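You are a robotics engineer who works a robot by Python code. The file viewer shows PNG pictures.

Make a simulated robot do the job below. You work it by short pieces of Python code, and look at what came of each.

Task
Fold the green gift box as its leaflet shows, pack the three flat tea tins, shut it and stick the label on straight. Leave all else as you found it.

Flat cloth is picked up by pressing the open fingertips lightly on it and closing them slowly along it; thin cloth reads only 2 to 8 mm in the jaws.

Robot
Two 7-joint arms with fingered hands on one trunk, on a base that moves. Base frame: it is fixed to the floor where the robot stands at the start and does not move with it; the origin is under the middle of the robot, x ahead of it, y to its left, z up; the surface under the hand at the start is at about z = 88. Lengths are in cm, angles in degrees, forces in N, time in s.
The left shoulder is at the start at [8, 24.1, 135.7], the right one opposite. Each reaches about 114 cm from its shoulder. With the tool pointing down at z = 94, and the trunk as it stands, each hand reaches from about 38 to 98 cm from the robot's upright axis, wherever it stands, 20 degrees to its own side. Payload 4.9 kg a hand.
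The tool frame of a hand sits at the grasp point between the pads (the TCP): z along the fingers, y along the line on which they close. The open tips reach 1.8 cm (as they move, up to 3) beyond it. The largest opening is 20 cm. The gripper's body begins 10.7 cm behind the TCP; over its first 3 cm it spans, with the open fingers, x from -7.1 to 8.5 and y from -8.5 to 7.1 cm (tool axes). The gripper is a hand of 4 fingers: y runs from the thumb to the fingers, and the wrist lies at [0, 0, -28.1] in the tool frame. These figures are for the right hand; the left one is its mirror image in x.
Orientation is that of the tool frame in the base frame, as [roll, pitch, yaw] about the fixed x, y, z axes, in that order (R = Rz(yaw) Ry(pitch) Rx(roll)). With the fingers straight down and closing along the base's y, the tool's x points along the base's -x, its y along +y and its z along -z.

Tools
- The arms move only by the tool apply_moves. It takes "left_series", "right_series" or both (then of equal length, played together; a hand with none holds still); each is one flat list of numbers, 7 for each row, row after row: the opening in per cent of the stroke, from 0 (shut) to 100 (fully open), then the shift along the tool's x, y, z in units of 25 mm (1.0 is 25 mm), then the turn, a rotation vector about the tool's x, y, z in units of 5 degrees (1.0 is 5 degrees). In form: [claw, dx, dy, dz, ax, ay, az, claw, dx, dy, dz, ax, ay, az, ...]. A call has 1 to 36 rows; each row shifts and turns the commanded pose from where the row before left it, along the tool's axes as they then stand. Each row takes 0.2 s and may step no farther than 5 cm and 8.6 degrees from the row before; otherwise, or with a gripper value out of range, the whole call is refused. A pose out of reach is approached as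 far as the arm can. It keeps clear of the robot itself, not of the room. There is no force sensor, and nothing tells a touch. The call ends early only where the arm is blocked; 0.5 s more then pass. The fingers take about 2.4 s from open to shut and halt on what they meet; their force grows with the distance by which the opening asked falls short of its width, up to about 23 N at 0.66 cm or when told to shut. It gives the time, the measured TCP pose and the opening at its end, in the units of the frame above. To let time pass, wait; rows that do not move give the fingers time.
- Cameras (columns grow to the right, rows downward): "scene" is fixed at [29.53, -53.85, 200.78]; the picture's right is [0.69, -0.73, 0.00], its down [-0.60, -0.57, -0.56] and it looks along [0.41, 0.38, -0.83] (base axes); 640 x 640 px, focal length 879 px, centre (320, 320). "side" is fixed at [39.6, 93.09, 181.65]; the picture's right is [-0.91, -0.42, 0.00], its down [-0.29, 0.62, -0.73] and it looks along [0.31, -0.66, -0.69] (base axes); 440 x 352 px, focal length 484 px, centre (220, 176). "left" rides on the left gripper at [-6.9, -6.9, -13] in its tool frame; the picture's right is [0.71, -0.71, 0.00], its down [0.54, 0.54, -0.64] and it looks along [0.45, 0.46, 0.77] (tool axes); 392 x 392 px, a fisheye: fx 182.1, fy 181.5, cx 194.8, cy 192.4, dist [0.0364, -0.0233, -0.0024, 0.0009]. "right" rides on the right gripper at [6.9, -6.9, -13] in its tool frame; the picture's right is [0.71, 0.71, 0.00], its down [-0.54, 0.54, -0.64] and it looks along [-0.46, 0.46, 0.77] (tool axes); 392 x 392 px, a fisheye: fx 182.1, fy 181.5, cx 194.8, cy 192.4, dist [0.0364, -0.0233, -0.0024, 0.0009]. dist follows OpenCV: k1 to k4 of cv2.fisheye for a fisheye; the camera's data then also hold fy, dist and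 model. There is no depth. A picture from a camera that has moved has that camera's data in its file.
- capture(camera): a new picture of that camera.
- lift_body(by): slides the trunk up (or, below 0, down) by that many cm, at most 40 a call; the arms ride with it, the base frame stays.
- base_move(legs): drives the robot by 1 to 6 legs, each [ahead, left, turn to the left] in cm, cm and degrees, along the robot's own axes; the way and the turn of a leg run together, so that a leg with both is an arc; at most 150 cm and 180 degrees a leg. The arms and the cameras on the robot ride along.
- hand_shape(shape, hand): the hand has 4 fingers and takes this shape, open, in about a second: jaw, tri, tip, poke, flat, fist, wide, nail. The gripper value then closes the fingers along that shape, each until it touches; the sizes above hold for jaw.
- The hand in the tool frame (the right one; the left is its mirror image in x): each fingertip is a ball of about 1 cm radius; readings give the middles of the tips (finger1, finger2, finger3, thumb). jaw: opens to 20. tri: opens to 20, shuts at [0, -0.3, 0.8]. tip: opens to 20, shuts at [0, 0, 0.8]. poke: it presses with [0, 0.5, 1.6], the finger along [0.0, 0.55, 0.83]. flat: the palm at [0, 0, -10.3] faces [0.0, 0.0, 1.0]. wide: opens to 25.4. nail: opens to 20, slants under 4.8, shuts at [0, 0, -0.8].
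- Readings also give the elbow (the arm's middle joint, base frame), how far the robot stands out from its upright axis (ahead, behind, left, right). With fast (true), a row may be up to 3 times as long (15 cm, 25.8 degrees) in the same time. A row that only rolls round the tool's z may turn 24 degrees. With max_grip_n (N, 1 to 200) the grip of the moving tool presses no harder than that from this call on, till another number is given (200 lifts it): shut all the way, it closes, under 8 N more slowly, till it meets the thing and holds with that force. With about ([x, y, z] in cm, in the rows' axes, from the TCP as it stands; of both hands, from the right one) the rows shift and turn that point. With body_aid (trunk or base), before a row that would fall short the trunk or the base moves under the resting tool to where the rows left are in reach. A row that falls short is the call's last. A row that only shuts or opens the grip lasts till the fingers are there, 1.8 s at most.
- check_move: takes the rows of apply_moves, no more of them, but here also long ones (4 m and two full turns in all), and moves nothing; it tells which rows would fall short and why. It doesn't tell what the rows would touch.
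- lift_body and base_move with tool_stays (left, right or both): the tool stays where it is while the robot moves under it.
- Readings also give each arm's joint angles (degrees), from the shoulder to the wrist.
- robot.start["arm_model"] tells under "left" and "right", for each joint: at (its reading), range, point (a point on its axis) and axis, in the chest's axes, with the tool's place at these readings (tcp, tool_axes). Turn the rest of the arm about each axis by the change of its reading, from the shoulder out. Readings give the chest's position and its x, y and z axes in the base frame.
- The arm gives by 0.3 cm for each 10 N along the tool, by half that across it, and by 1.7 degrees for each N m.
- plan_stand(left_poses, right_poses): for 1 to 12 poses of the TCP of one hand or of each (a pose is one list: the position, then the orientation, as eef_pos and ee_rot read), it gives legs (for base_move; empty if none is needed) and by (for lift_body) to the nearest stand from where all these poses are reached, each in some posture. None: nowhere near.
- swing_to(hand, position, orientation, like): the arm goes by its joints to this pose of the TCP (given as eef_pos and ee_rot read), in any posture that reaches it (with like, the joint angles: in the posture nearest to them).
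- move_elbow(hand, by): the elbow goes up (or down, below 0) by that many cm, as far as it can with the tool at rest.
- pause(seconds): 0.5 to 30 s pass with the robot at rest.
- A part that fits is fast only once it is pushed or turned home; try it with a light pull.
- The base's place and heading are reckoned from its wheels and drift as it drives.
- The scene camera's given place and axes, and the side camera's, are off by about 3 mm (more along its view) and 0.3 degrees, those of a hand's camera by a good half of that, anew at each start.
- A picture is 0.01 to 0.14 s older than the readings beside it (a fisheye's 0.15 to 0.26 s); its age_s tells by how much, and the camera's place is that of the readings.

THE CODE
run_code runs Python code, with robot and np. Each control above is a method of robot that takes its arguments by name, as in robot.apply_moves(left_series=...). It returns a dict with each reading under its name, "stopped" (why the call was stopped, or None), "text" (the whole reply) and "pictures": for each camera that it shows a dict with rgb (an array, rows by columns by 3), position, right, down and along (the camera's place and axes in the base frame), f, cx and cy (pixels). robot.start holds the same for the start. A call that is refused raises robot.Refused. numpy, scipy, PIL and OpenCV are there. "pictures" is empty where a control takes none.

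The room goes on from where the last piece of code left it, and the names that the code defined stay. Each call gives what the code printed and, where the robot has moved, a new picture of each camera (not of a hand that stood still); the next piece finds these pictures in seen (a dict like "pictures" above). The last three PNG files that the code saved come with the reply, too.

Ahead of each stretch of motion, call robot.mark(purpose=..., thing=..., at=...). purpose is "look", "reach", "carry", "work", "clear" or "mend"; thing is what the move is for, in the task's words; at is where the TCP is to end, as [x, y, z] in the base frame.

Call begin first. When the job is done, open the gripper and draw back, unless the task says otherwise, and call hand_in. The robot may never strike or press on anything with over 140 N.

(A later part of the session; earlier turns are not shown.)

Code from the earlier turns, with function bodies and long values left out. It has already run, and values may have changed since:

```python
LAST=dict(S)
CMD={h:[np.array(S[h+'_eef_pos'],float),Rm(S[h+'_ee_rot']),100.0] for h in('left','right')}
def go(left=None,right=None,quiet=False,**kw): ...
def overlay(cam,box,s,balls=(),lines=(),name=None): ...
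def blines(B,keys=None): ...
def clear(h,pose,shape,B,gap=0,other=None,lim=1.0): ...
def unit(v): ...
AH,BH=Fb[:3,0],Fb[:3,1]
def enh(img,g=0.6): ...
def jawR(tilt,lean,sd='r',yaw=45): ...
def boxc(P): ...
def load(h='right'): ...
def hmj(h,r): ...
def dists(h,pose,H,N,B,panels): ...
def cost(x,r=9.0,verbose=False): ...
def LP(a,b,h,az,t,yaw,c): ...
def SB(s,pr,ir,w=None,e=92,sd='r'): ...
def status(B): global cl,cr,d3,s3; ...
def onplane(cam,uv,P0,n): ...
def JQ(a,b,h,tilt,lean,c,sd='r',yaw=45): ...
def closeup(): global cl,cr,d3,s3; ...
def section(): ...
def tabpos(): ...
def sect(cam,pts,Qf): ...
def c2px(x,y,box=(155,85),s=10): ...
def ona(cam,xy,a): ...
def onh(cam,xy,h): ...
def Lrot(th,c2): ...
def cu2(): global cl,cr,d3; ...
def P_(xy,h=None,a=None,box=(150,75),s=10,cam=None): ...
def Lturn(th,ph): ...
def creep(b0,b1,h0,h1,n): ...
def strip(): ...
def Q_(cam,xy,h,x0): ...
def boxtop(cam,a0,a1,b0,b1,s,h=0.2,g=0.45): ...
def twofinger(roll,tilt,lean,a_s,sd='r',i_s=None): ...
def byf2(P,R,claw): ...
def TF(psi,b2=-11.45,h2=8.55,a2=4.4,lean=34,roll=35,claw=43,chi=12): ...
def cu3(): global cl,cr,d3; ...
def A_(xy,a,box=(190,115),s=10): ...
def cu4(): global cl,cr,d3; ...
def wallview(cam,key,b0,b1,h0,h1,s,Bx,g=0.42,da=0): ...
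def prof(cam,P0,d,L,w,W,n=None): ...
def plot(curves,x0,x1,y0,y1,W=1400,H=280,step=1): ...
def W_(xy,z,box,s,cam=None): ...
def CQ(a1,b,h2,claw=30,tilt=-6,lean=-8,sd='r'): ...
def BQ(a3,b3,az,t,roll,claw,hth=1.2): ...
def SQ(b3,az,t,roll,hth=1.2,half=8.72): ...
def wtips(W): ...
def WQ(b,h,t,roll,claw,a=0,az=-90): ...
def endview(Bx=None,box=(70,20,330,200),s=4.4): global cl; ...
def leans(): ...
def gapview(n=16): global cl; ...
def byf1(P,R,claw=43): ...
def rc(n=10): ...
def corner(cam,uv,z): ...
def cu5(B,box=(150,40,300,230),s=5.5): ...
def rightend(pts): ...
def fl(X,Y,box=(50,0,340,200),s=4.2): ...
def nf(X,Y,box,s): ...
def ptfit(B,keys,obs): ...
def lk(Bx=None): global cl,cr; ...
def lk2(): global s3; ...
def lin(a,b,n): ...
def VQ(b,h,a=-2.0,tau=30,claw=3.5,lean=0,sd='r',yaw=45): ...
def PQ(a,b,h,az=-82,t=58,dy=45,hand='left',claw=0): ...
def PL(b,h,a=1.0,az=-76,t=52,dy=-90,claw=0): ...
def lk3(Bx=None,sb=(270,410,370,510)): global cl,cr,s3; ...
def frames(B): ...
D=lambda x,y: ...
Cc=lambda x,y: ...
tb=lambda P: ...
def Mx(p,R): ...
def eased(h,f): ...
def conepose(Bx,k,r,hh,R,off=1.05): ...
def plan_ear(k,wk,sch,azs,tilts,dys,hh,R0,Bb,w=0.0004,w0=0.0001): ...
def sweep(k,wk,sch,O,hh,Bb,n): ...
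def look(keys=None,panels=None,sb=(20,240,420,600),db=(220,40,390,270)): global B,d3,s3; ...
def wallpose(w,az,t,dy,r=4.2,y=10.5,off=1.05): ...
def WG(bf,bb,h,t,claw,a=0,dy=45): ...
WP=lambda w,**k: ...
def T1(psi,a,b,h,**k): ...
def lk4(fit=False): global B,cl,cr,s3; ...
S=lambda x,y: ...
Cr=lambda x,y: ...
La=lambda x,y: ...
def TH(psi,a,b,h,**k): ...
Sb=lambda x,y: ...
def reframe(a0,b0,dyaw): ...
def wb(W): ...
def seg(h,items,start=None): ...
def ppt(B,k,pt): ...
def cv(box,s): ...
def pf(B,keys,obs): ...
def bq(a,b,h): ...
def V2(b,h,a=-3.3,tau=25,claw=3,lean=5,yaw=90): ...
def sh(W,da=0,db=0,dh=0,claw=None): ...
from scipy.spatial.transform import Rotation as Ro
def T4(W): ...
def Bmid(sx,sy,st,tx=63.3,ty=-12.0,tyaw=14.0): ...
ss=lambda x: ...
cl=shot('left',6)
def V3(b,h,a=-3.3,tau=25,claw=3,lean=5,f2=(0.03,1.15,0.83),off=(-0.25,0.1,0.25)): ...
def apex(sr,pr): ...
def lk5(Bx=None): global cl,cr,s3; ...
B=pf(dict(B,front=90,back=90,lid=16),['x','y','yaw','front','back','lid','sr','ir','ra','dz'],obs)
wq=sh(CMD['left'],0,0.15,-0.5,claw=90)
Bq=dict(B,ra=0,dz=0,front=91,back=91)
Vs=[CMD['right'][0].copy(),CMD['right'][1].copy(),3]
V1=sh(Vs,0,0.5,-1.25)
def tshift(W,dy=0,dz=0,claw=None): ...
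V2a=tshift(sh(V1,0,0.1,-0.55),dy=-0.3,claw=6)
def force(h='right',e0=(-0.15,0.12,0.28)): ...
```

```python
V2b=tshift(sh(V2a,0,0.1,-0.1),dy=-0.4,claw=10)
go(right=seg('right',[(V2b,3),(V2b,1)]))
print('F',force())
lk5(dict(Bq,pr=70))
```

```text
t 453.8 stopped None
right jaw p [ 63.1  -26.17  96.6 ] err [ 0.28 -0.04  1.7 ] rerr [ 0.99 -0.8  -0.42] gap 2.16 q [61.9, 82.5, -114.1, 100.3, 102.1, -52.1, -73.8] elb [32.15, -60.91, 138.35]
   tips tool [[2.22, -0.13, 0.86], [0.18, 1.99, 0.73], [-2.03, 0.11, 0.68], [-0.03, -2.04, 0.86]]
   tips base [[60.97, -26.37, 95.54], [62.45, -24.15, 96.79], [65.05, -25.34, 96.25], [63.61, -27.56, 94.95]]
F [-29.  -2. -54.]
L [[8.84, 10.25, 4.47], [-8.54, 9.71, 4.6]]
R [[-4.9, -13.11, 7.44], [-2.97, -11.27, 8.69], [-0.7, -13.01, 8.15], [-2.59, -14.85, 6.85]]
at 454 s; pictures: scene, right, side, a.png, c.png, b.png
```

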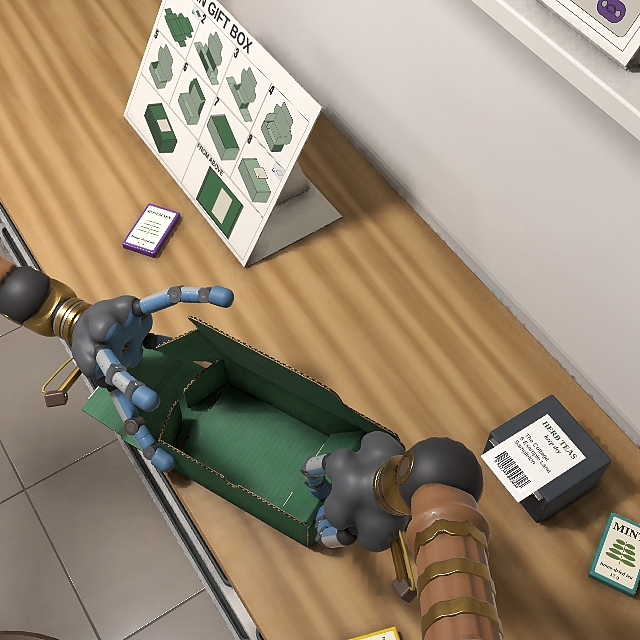

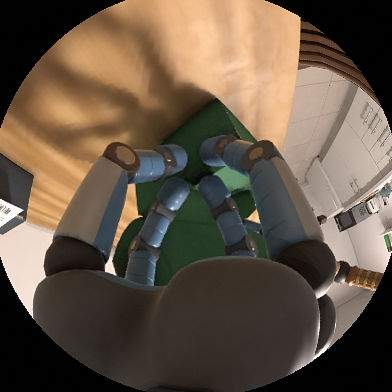

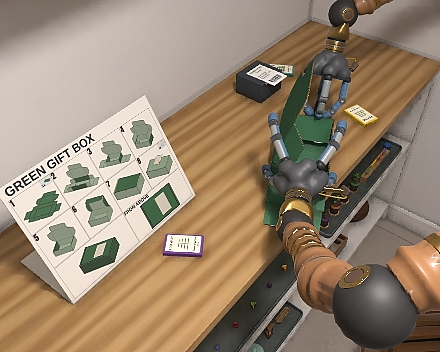

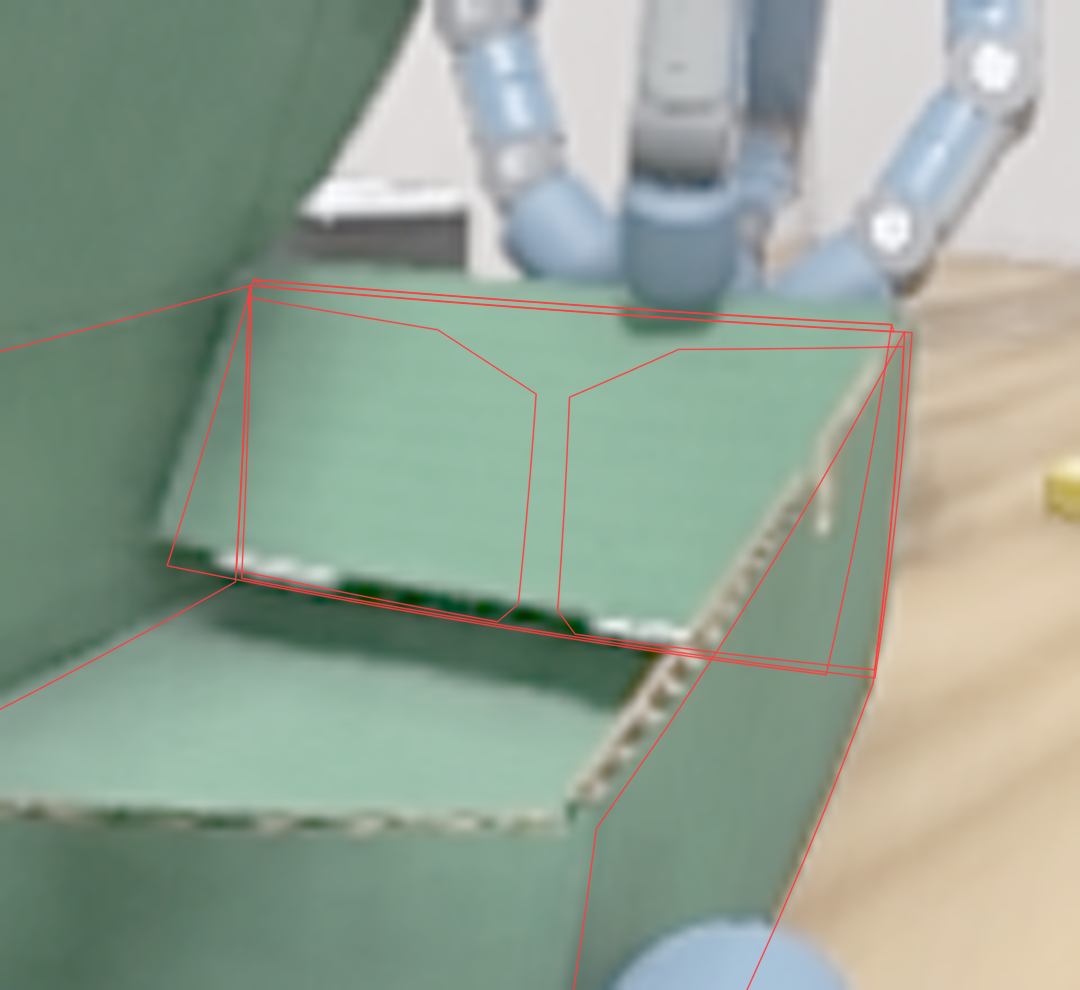

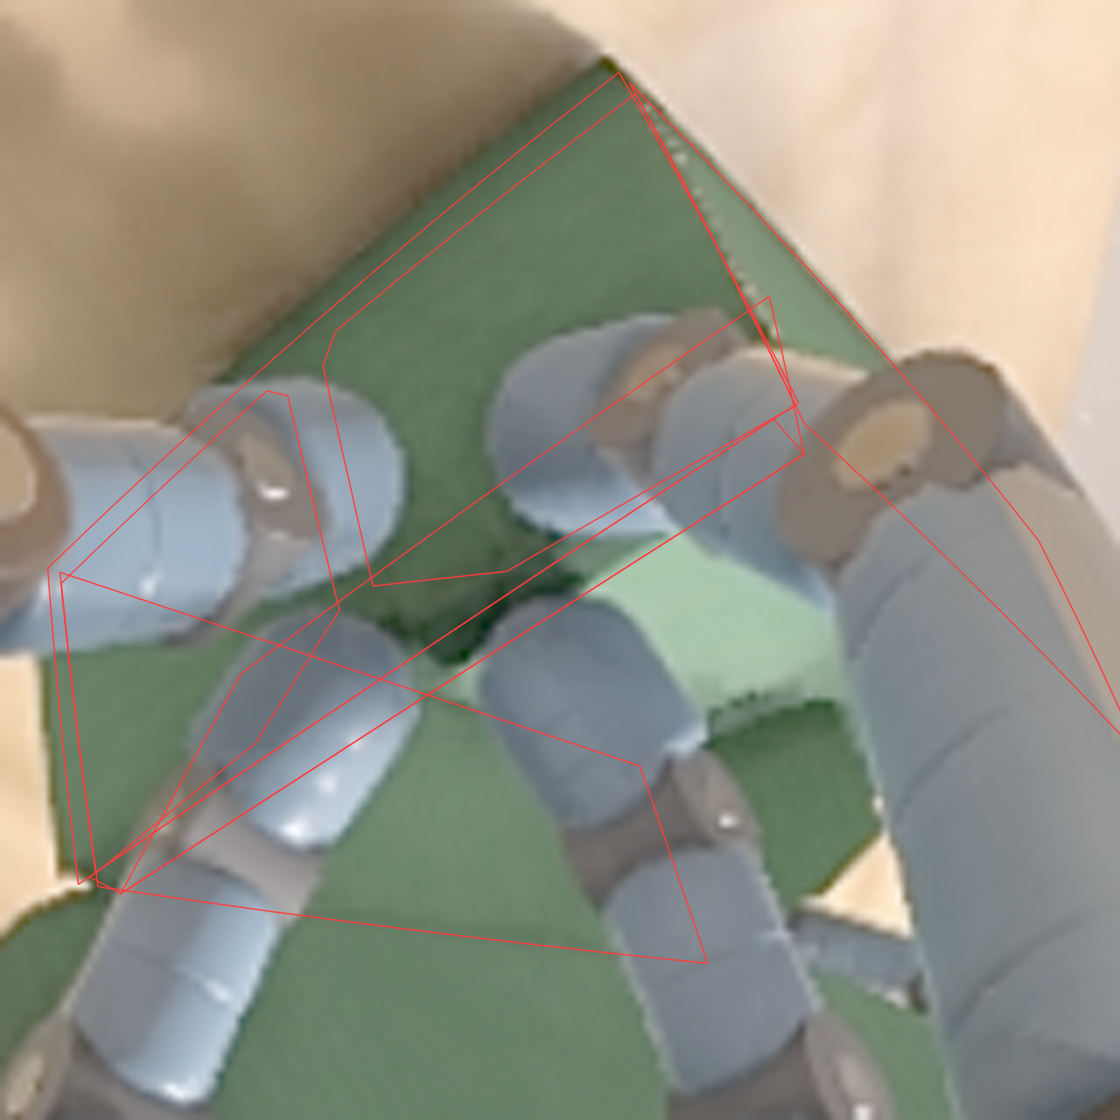

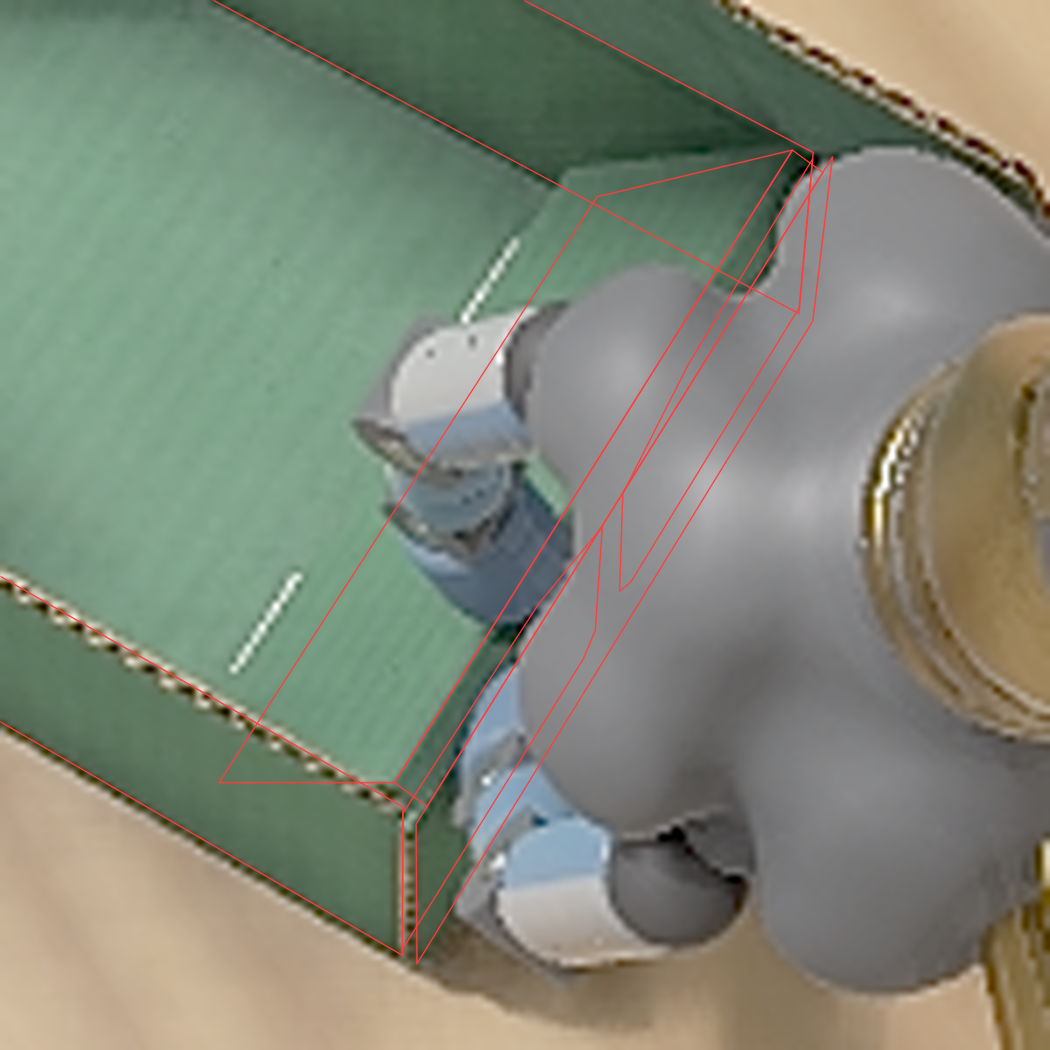

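```python
V2c=tshift(sh(V2b,0.2,0.3,-0.65),dy=-0.2,claw=12)
go(right=seg('right',[(V2c,4),(V2c,1)]))
print('F',force())
lk5(dict(Bq,pr=75))
```

```text
t 455.4 stopped None
right jaw p [ 63.17 -26.16  96.38] err [ 0.17 -0.2   2.21] rerr [ 1.61 -1.28 -0.37] gap 2.35 q [62.1, 81.8, -113.8, 99.6, 102.2, -52.1, -74.9] elb [31.98, -60.98, 137.35]
   tips tool [[2.08, 0.01, 0.87], [0.04, 2.1, 0.73], [-1.94, 0.12, 0.63], [0.07, -2.26, 0.91]]
   tips base [[61.15, -26.2, 95.37], [62.63, -24.02, 96.65], [65.03, -25.36, 96.09], [63.65, -27.72, 94.57]]
F [-21.  -1. -72.]
L [[8.81, 10.25, 4.46], [-8.57, 9.74, 4.56]]
R [[-4.69, -12.98, 7.27], [-2.77, -11.18, 8.55], [-0.73, -13.02, 7.99], [-2.59, -15.02, 6.47]]
at 455 s; pictures: scene, side, a.png, c.png, b.png
```

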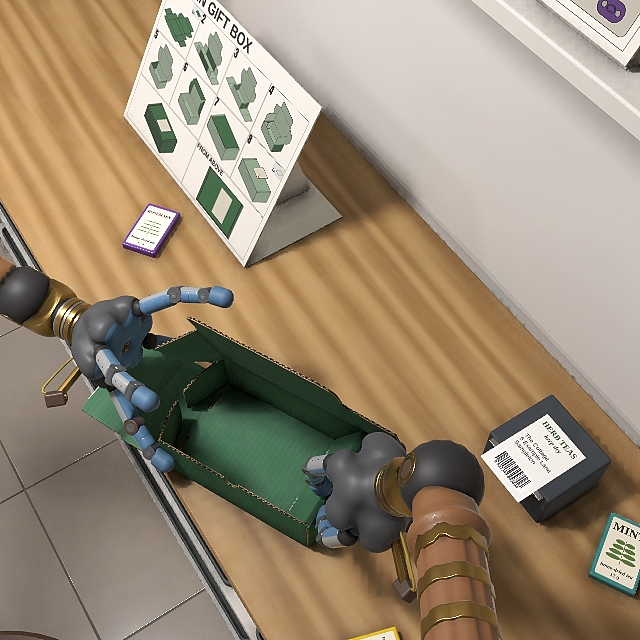

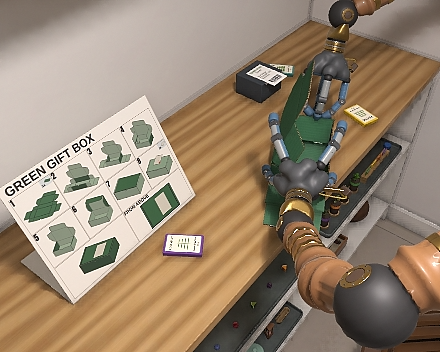

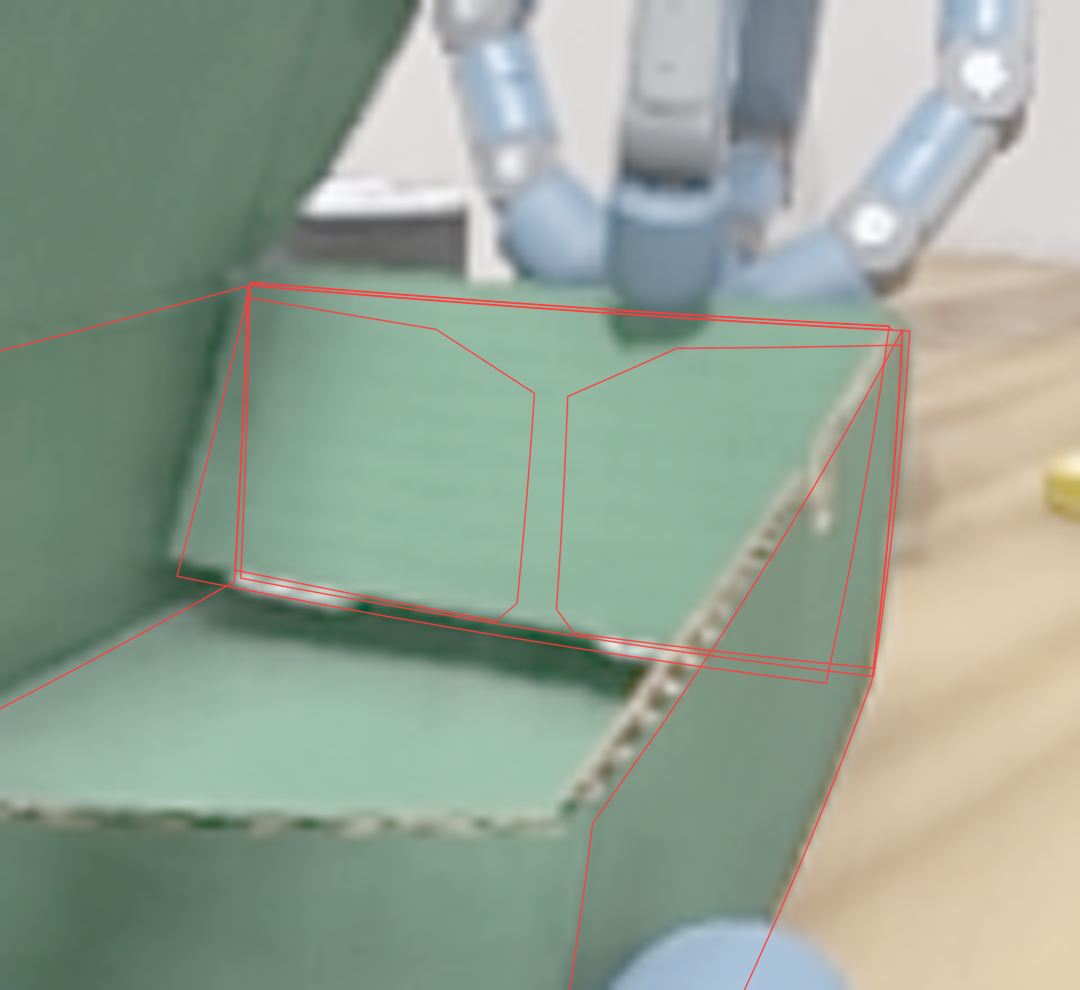

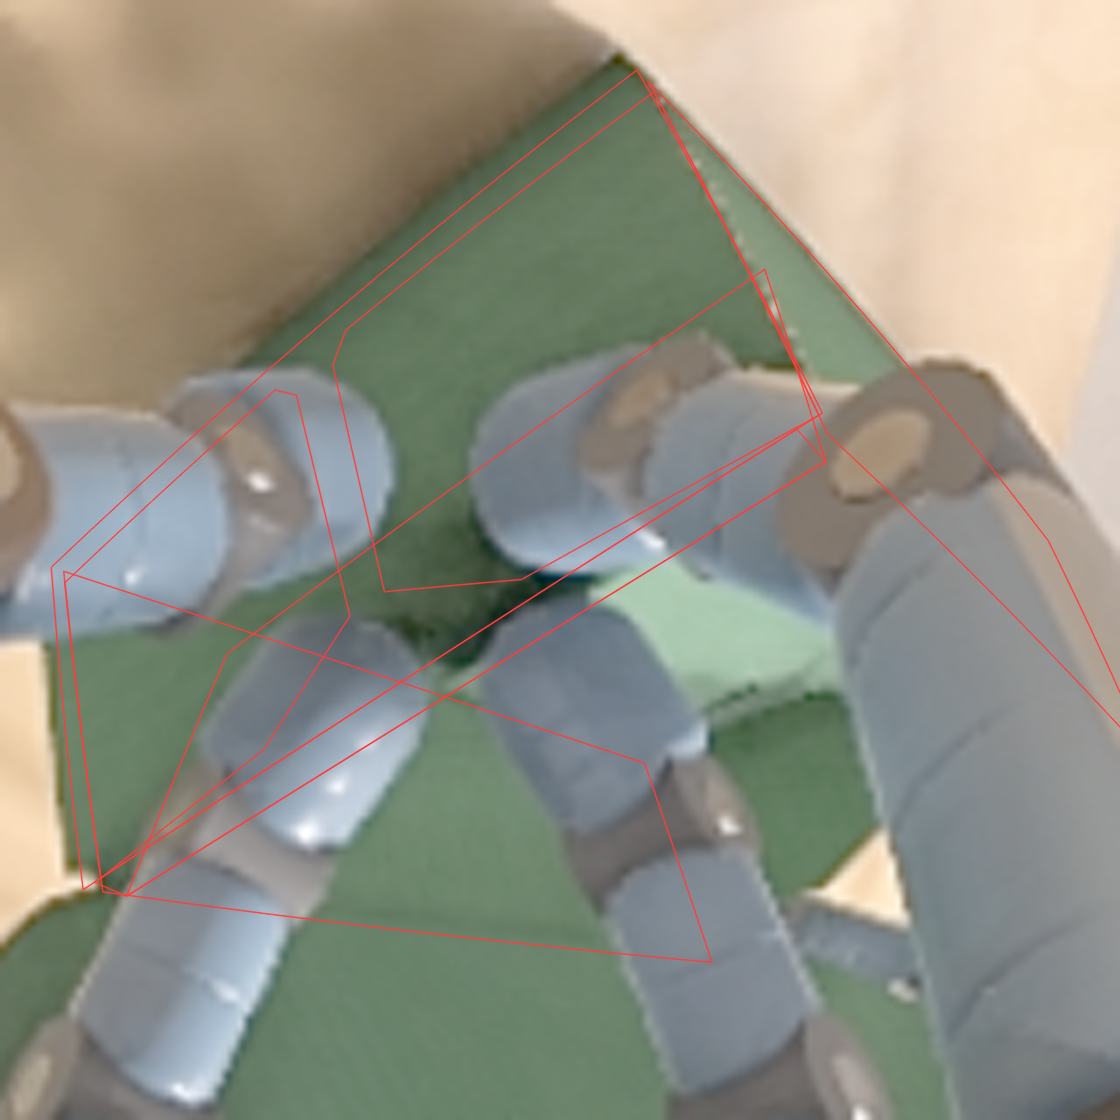

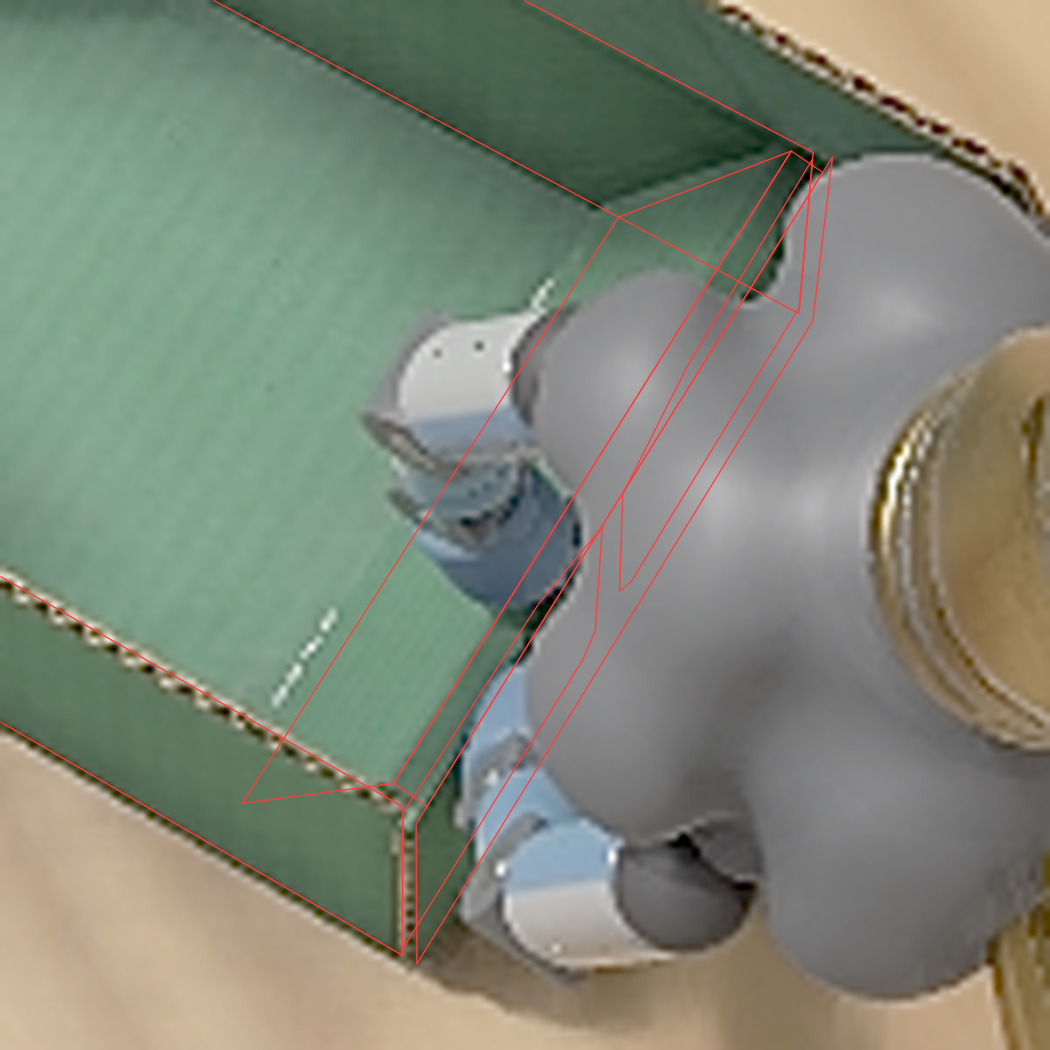

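```python
def rotabout(W,pt_tool,axis,deg):
    Rr=Ro.from_rotvec(np.radians(deg)*unit(np.array(axis,float))).as_matrix()
    P=W[0]+W[1]@np.array(pt_tool); R2=Rr@W[1]
    return [P-R2@np.array(pt_tool),R2,W[2]]
t=rotabout(V2c,(0,2.15,0.75),BH,-5)
print('z tool',t[1][:,2]@AH,V2c[1][:,2]@AH)
V2d=tshift(sh(t,0.15,0.05,0.0),dy=-0.25,claw=14.5)
go(right=seg('right',[(V2d,4),(V2d,1)]))
print('F',force())
lk5(dict(Bq,pr=80))
```

```text
z tool 0.1573786956242627 0.07898992833716564
t 456.9 stopped None
right jaw p [ 63.1  -26.23  96.12] err [-0.12 -0.14  2.05] rerr [ 1.69 -1.26 -0.24] gap 2.71 q [64.8, 80.9, -114.4, 102.4, 98.2, -47.7, -75.1] elb [30.11, -62.24, 136.86]
   tips tool [[2.39, 0.0, 0.8], [-0.3, 2.78, 1.13], [-1.87, 0.23, 0.47], [-0.04, -2.4, 0.97]]
   tips base [[60.88, -26.35, 94.94], [62.71, -23.25, 96.4], [64.86, -25.42, 96.18], [63.88, -27.82, 94.23]]
F [ -7.  -7. -68.]
L [[8.82, 10.25, 4.51], [-8.56, 9.74, 4.61]]
R [[-4.99, -13.07, 6.84], [-2.52, -10.45, 8.3], [-0.9, -13.05, 8.08], [-2.38, -15.17, 6.13]]
at 457 s; pictures: scene, right, side, a.png, c.png, b.png
```

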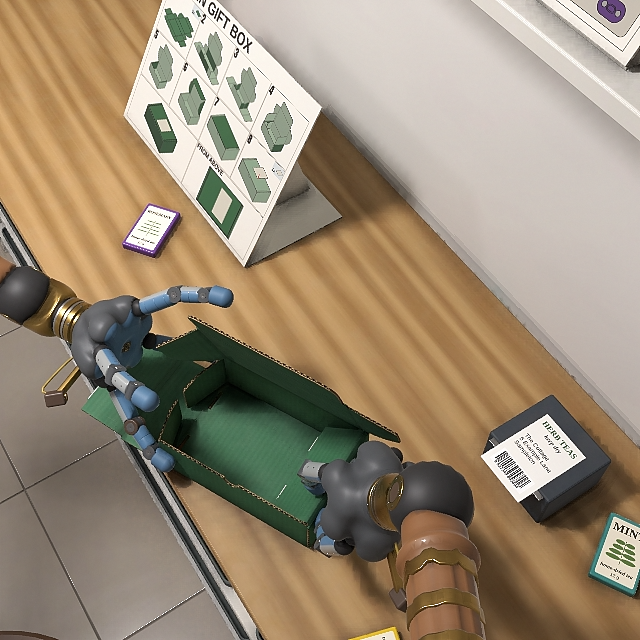

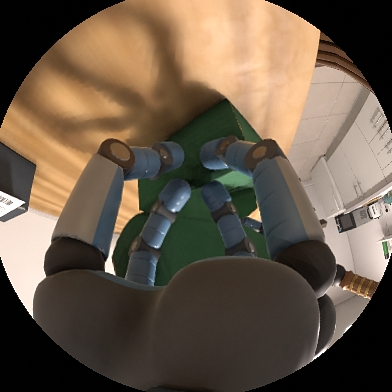

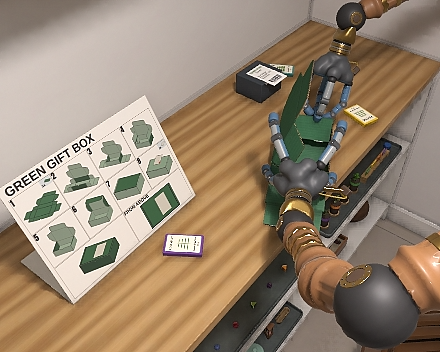

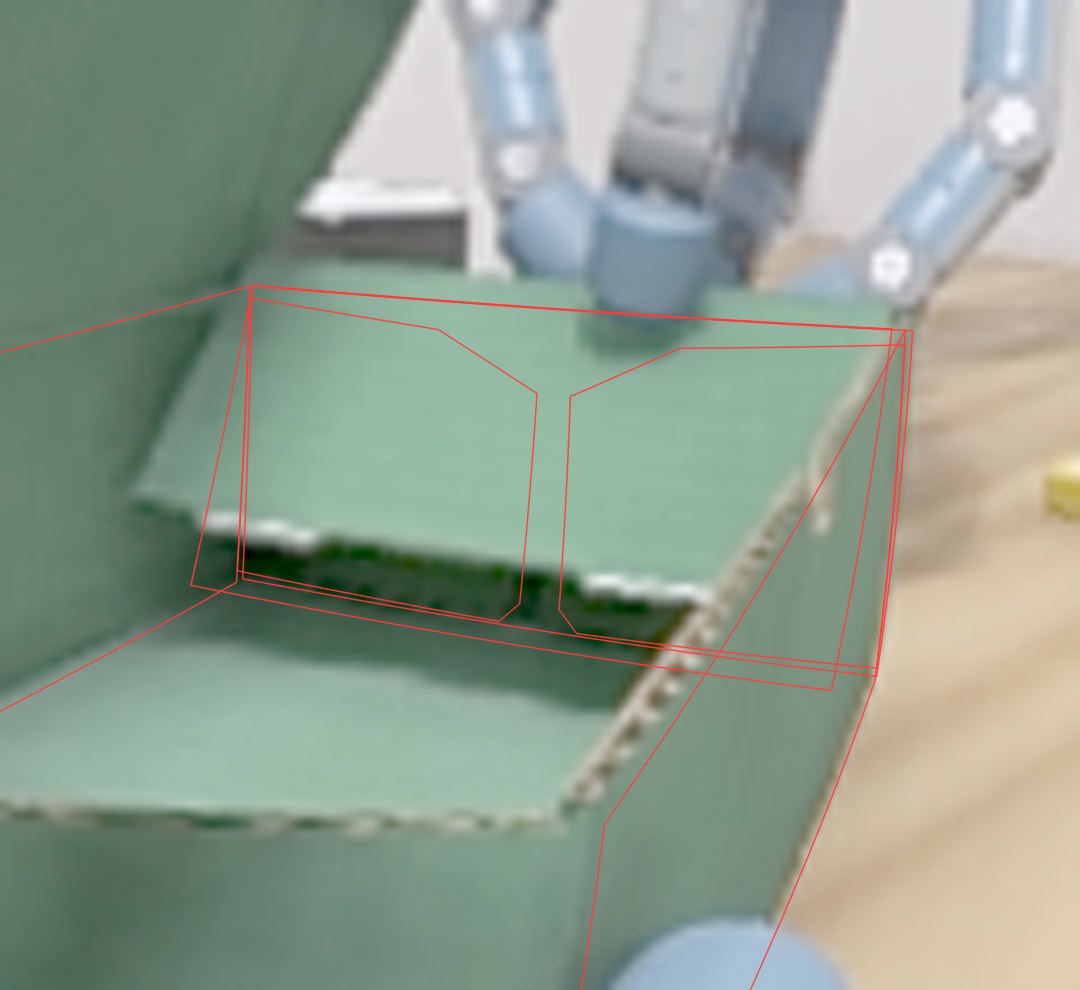

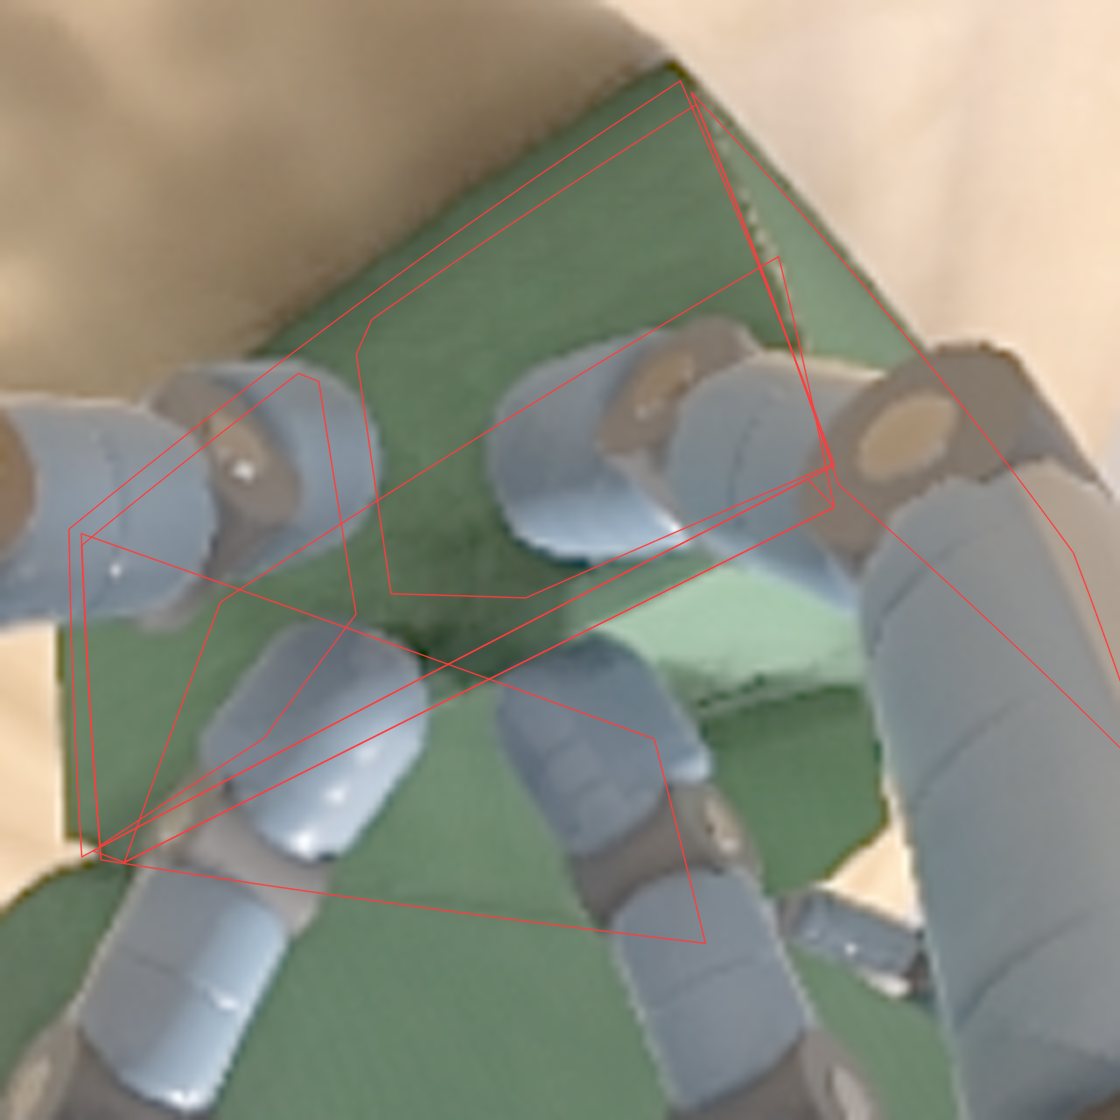

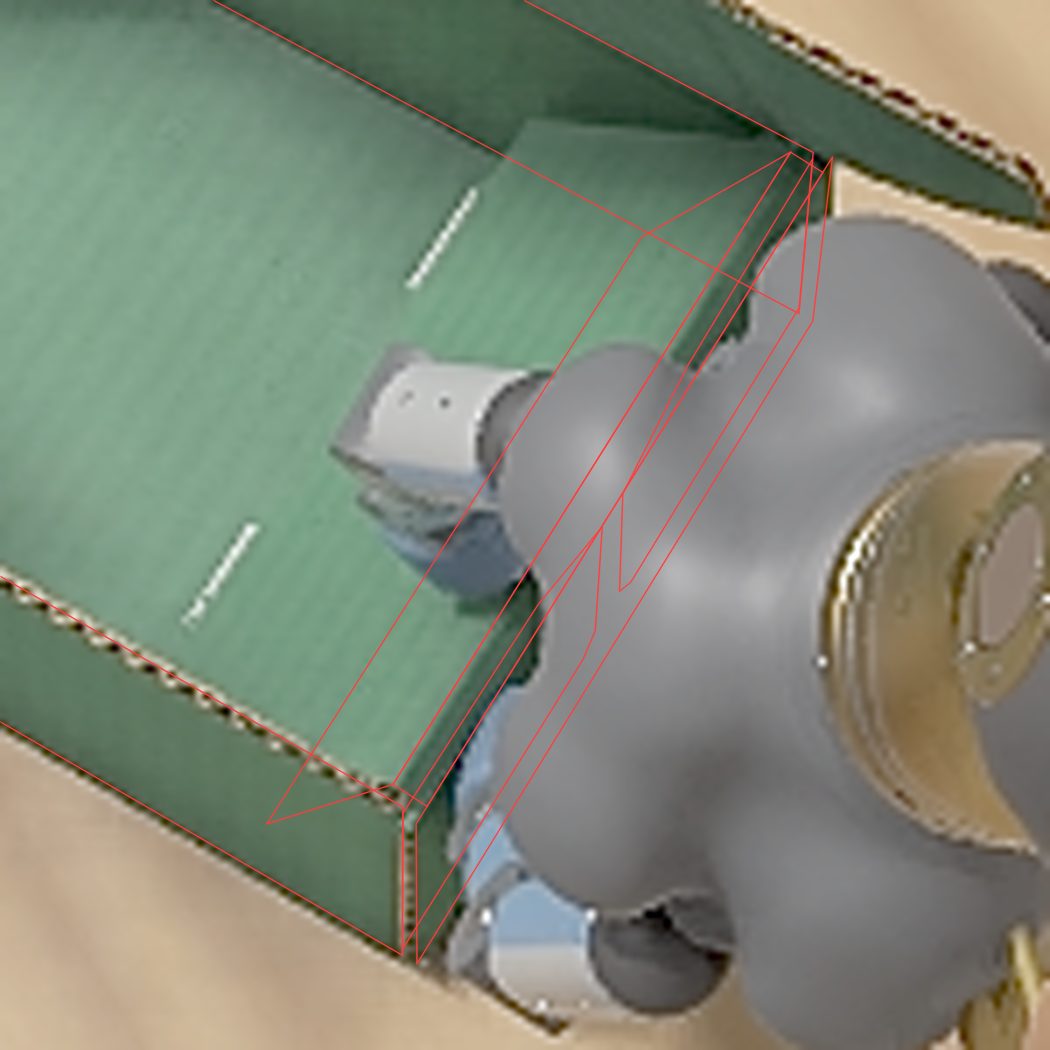

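```python
def V4(b,h,a=-2.8,tau=25,claw=14.5,lean=10,yaw=78,off=(-0.15,0.12,0.28)):
    R=jawR(tau,lean,'r',yaw); rho=1+0.1*claw
    return [bq(a,b,h)-R@np.array([0,rho,0.8])-np.array(off),R,claw]
def tb(W,off=(-0.15,0.12,0.28)):
    rho=1+0.1*W[2]
    return np.array([boxc(W[0]+np.array(off)+W[1]@np.array(t)) for t in ((rho,0,.8),(0,rho,.8),(-rho,0,.8),(0,-rho,.8))]).round(2).tolist()
print('now cmd',tb(V2d))
for y in (90,84,78,74): print(y,tb(V4(-11.5,9.05,yaw=y)))
Bw=dict(Bq,pr=85,ir=92,front=86,back=86)
Wr=V4(-11.15,8.45,off=(0,0,0))
print(clear('right',Wr,'jaw',Bw,gap=2.9,lim=1.2))
print(clear('left',PL(-10.1,3.3),'jaw',Bw,gap=0,other=('right',Wr,'jaw',2.9),lim=1.2))
```

```text
now cmd [[-5.06, -12.85, 5.11], [-2.82, -10.63, 6.55], [-0.23, -12.85, 5.96], [-2.46, -15.07, 4.51]]
90 [[-5.03, -13.72, 7.6], [-2.8, -11.5, 9.05], [-0.21, -13.72, 8.46], [-2.44, -15.94, 7.01]]
84 [[-5.29, -13.48, 7.67], [-2.8, -11.5, 9.05], [-0.46, -13.94, 8.31], [-2.95, -15.92, 6.93]]
78 [[-5.52, -13.21, 7.76], [-2.8, -11.5, 9.05], [-0.73, -14.13, 8.17], [-3.45, -15.84, 6.88]]
74 [[-5.66, -13.02, 7.82], [-2.8, -11.5, 9.05], [-0.92, -14.25, 8.08], [-3.78, -15.77, 6.86]]
f1_tip/efr:-0.0 f2_tip/efr:0.4 f1_tip/sr:-0.4 f2_tip/sr:0.4 f3_tip/sr:0.6 f1_tip/pr:-0.4 f2_tip/pr:-0.0 f3_tip/pr:0.6 f1_tip/ir:0.4 f2_tip/ir:-0.0
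f1_tip/base:0.9 body/front:0.3 body/lid:1.0 f2_tip/efr:1.0 f2_tip/ebr:0.7 f3_tip/ebr:0.4 f2_tip/sr:1.1 f3_tip/sr:0.7 f1_tip/ir:0.9 f2_tip/ir:0.1 f3_tip/ir:-0.2 th_tip/ir:0.6 f1_tip/table:1.1 f2/OTHER:0.8 f3/OTHER:0.7
at 457 s; pictures: none, as the robot has not moved
```

```python
U1=V4(-10.9,8.95,yaw=90); U2=V4(-11.5,9.2,yaw=78)
robot.mark(purpose="mend",thing="right inner side panel of the green gift box",at=[float(v) for v in U2[0]])
go(right=seg('right',[(U1,4),(U2,3)]))
print('F',force())
lk5(dict(Bq,pr=35))
```

```text
t 459.0 stopped None
right jaw p [ 63.   -26.85  96.85] err [0.07 0.15 0.2 ] rerr [-0.   -0.22 -0.  ] gap 2.77 q [64.3, 83.6, -115.3, 103.8, 98.9, -47.7, -61.8] elb [30.8, -62.24, 138.95]
   tips tool [[2.44, 0.19, 0.82], [0.04, 2.37, 0.78], [-2.57, -0.03, 0.81], [0.06, -2.37, 0.74]]
   tips base [[60.61, -26.39, 95.99], [62.85, -24.38, 97.2], [65.61, -26.43, 96.34], [63.15, -28.64, 95.13]]
F [-14.   2.   2.]
L [[8.9, 10.11, 4.73], [-8.48, 9.67, 4.74]]
R [[-5.26, -13.05, 7.89], [-2.64, -11.59, 9.1], [-0.39, -14.2, 8.24], [-3.28, -15.81, 7.03]]
at 459 s; pictures: scene, right, side, a.png, c.png, b.png
```

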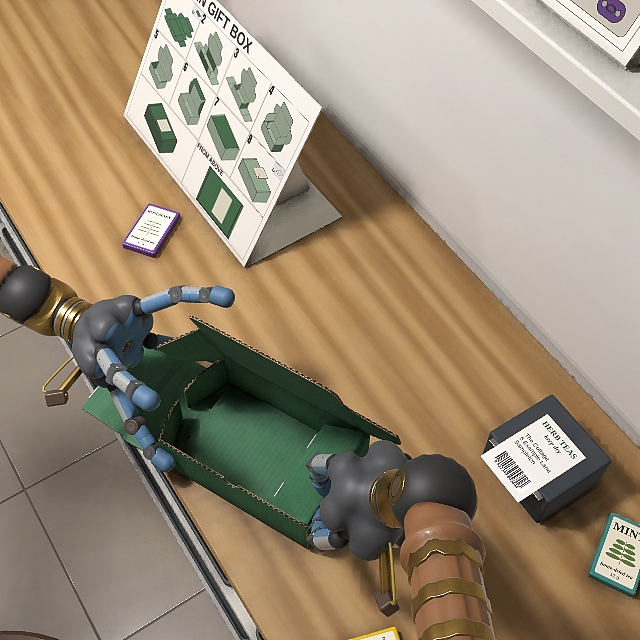

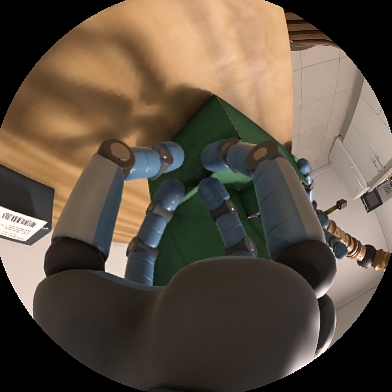

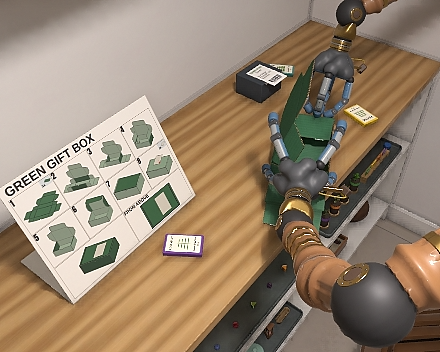

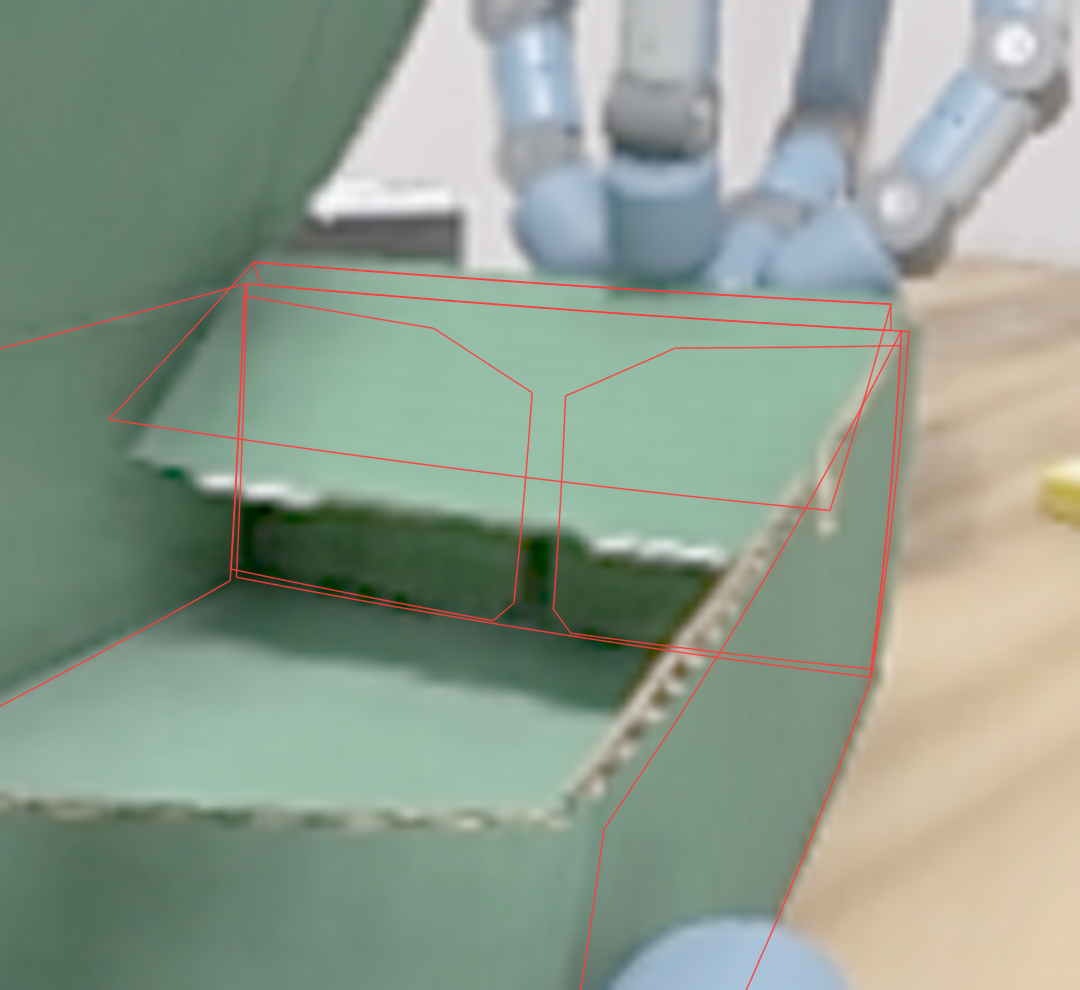

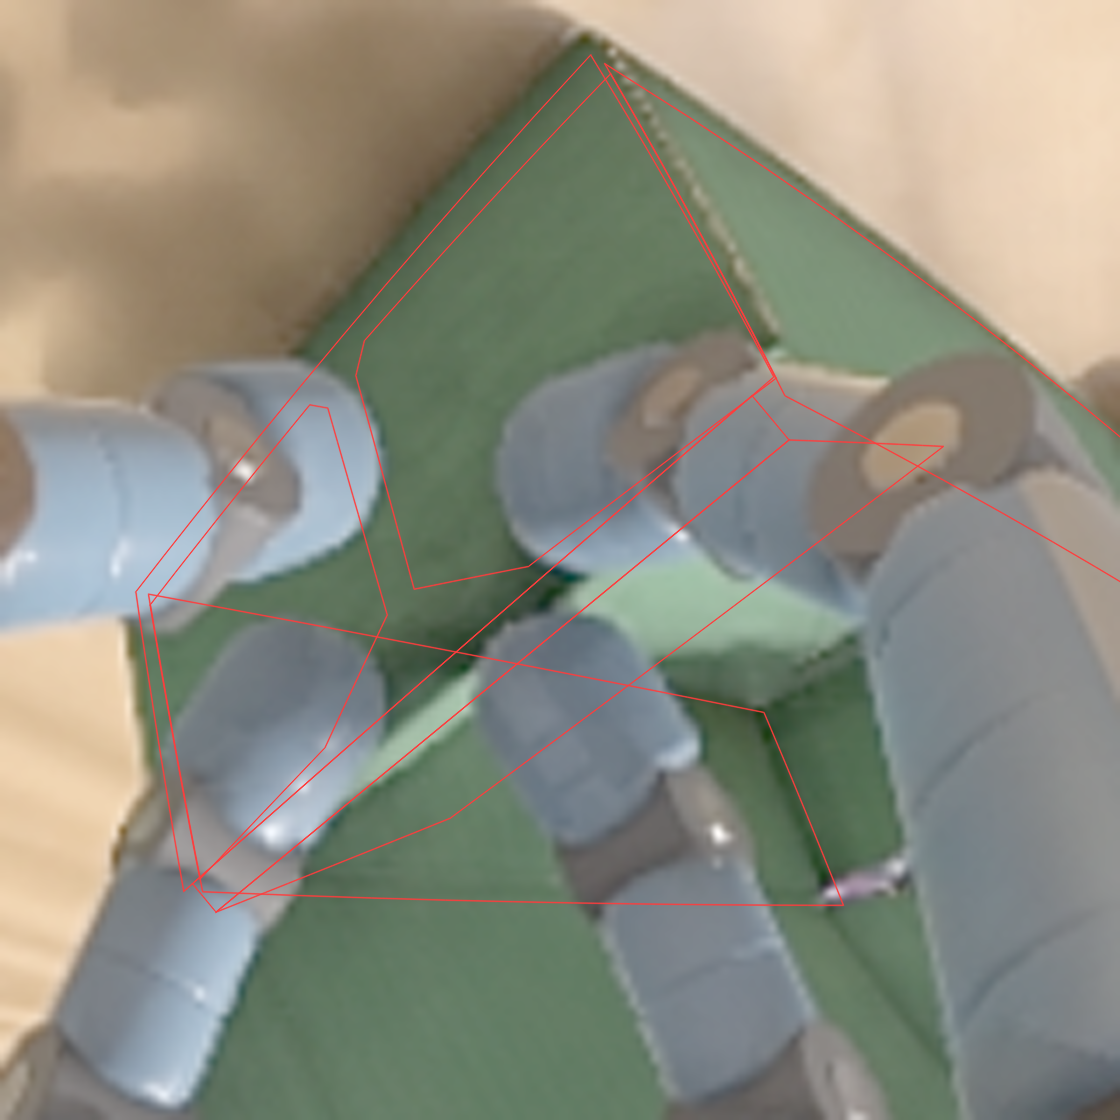

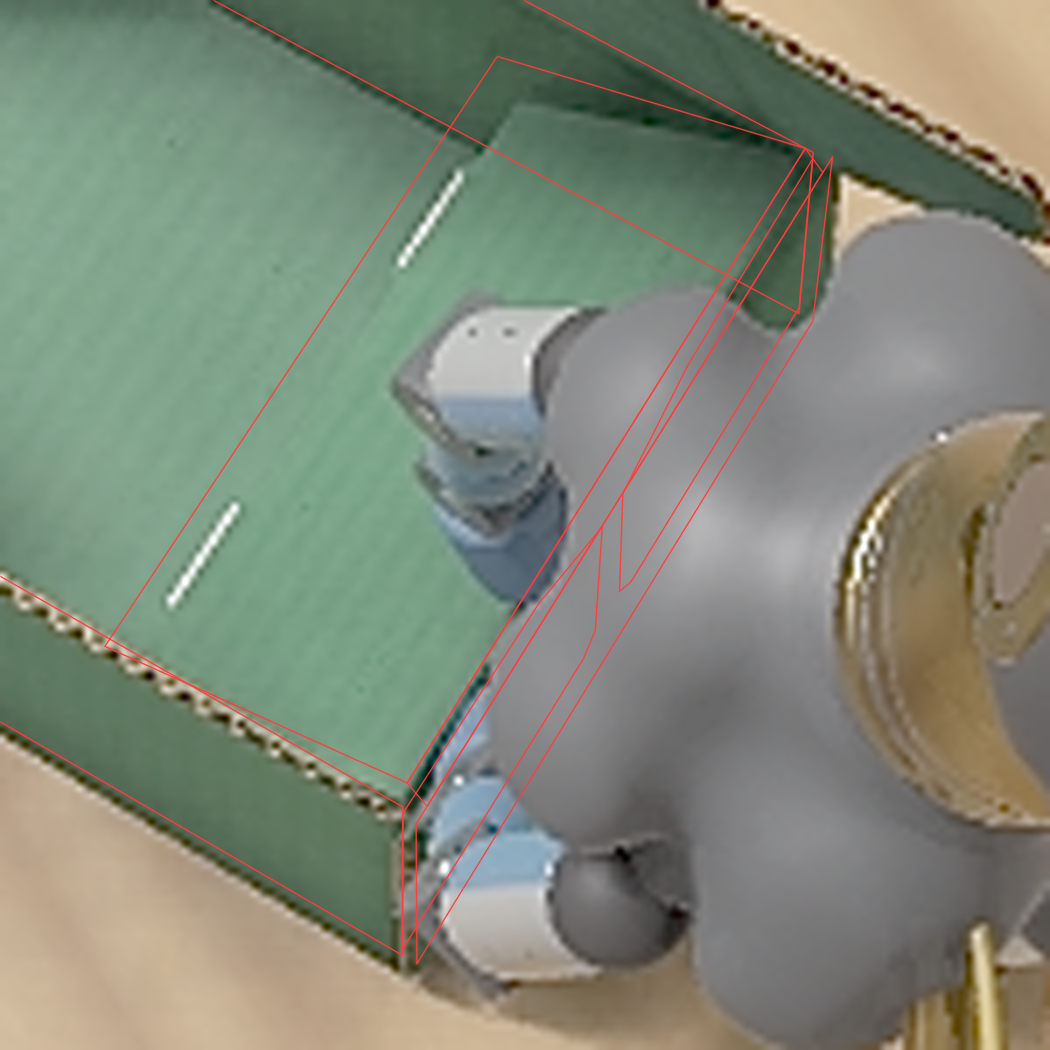

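```python
A1=V4(-11.38,8.55,yaw=78); A2=V4(-11.2,8.05,yaw=85); A3=V4(-10.8,7.0,yaw=85)
robot.mark(purpose="work",thing="right inner side panel of the green gift box",at=[float(v) for v in A3[0]])
go(right=seg('right',[(A1,2),(A2,2),(A3,4),(A3,1)]))
print('F',force())
lk5(dict(Bq,pr=75))
```

```text
t 461.3 stopped None
right jaw p [ 63.06 -26.1   94.86] err [-0.01  0.19  0.38] rerr [ 0.29 -0.   -0.09] gap 2.76 q [63.4, 81.7, -116.1, 102.2, 98.0, -47.1, -68.9] elb [30.85, -62.02, 137.45]
   tips tool [[2.23, -0.24, 0.67], [0.05, 2.93, 1.14], [-2.43, -0.11, 0.82], [0.02, -2.36, 0.89]]
   tips base [[60.96, -26.32, 93.85], [62.53, -23.01, 95.11], [65.51, -25.49, 94.42], [63.53, -27.78, 93.04]]
F [-10.  -3.  -5.]
L [[8.92, 10.11, 4.72], [-8.46, 9.68, 4.73]]
R [[-4.91, -13.06, 5.75], [-2.64, -10.18, 7.01], [-0.28, -13.25, 6.32], [-2.72, -15.05, 4.94]]
at 463 s; pictures: scene, right, side, a.png, c.png, b.png
```

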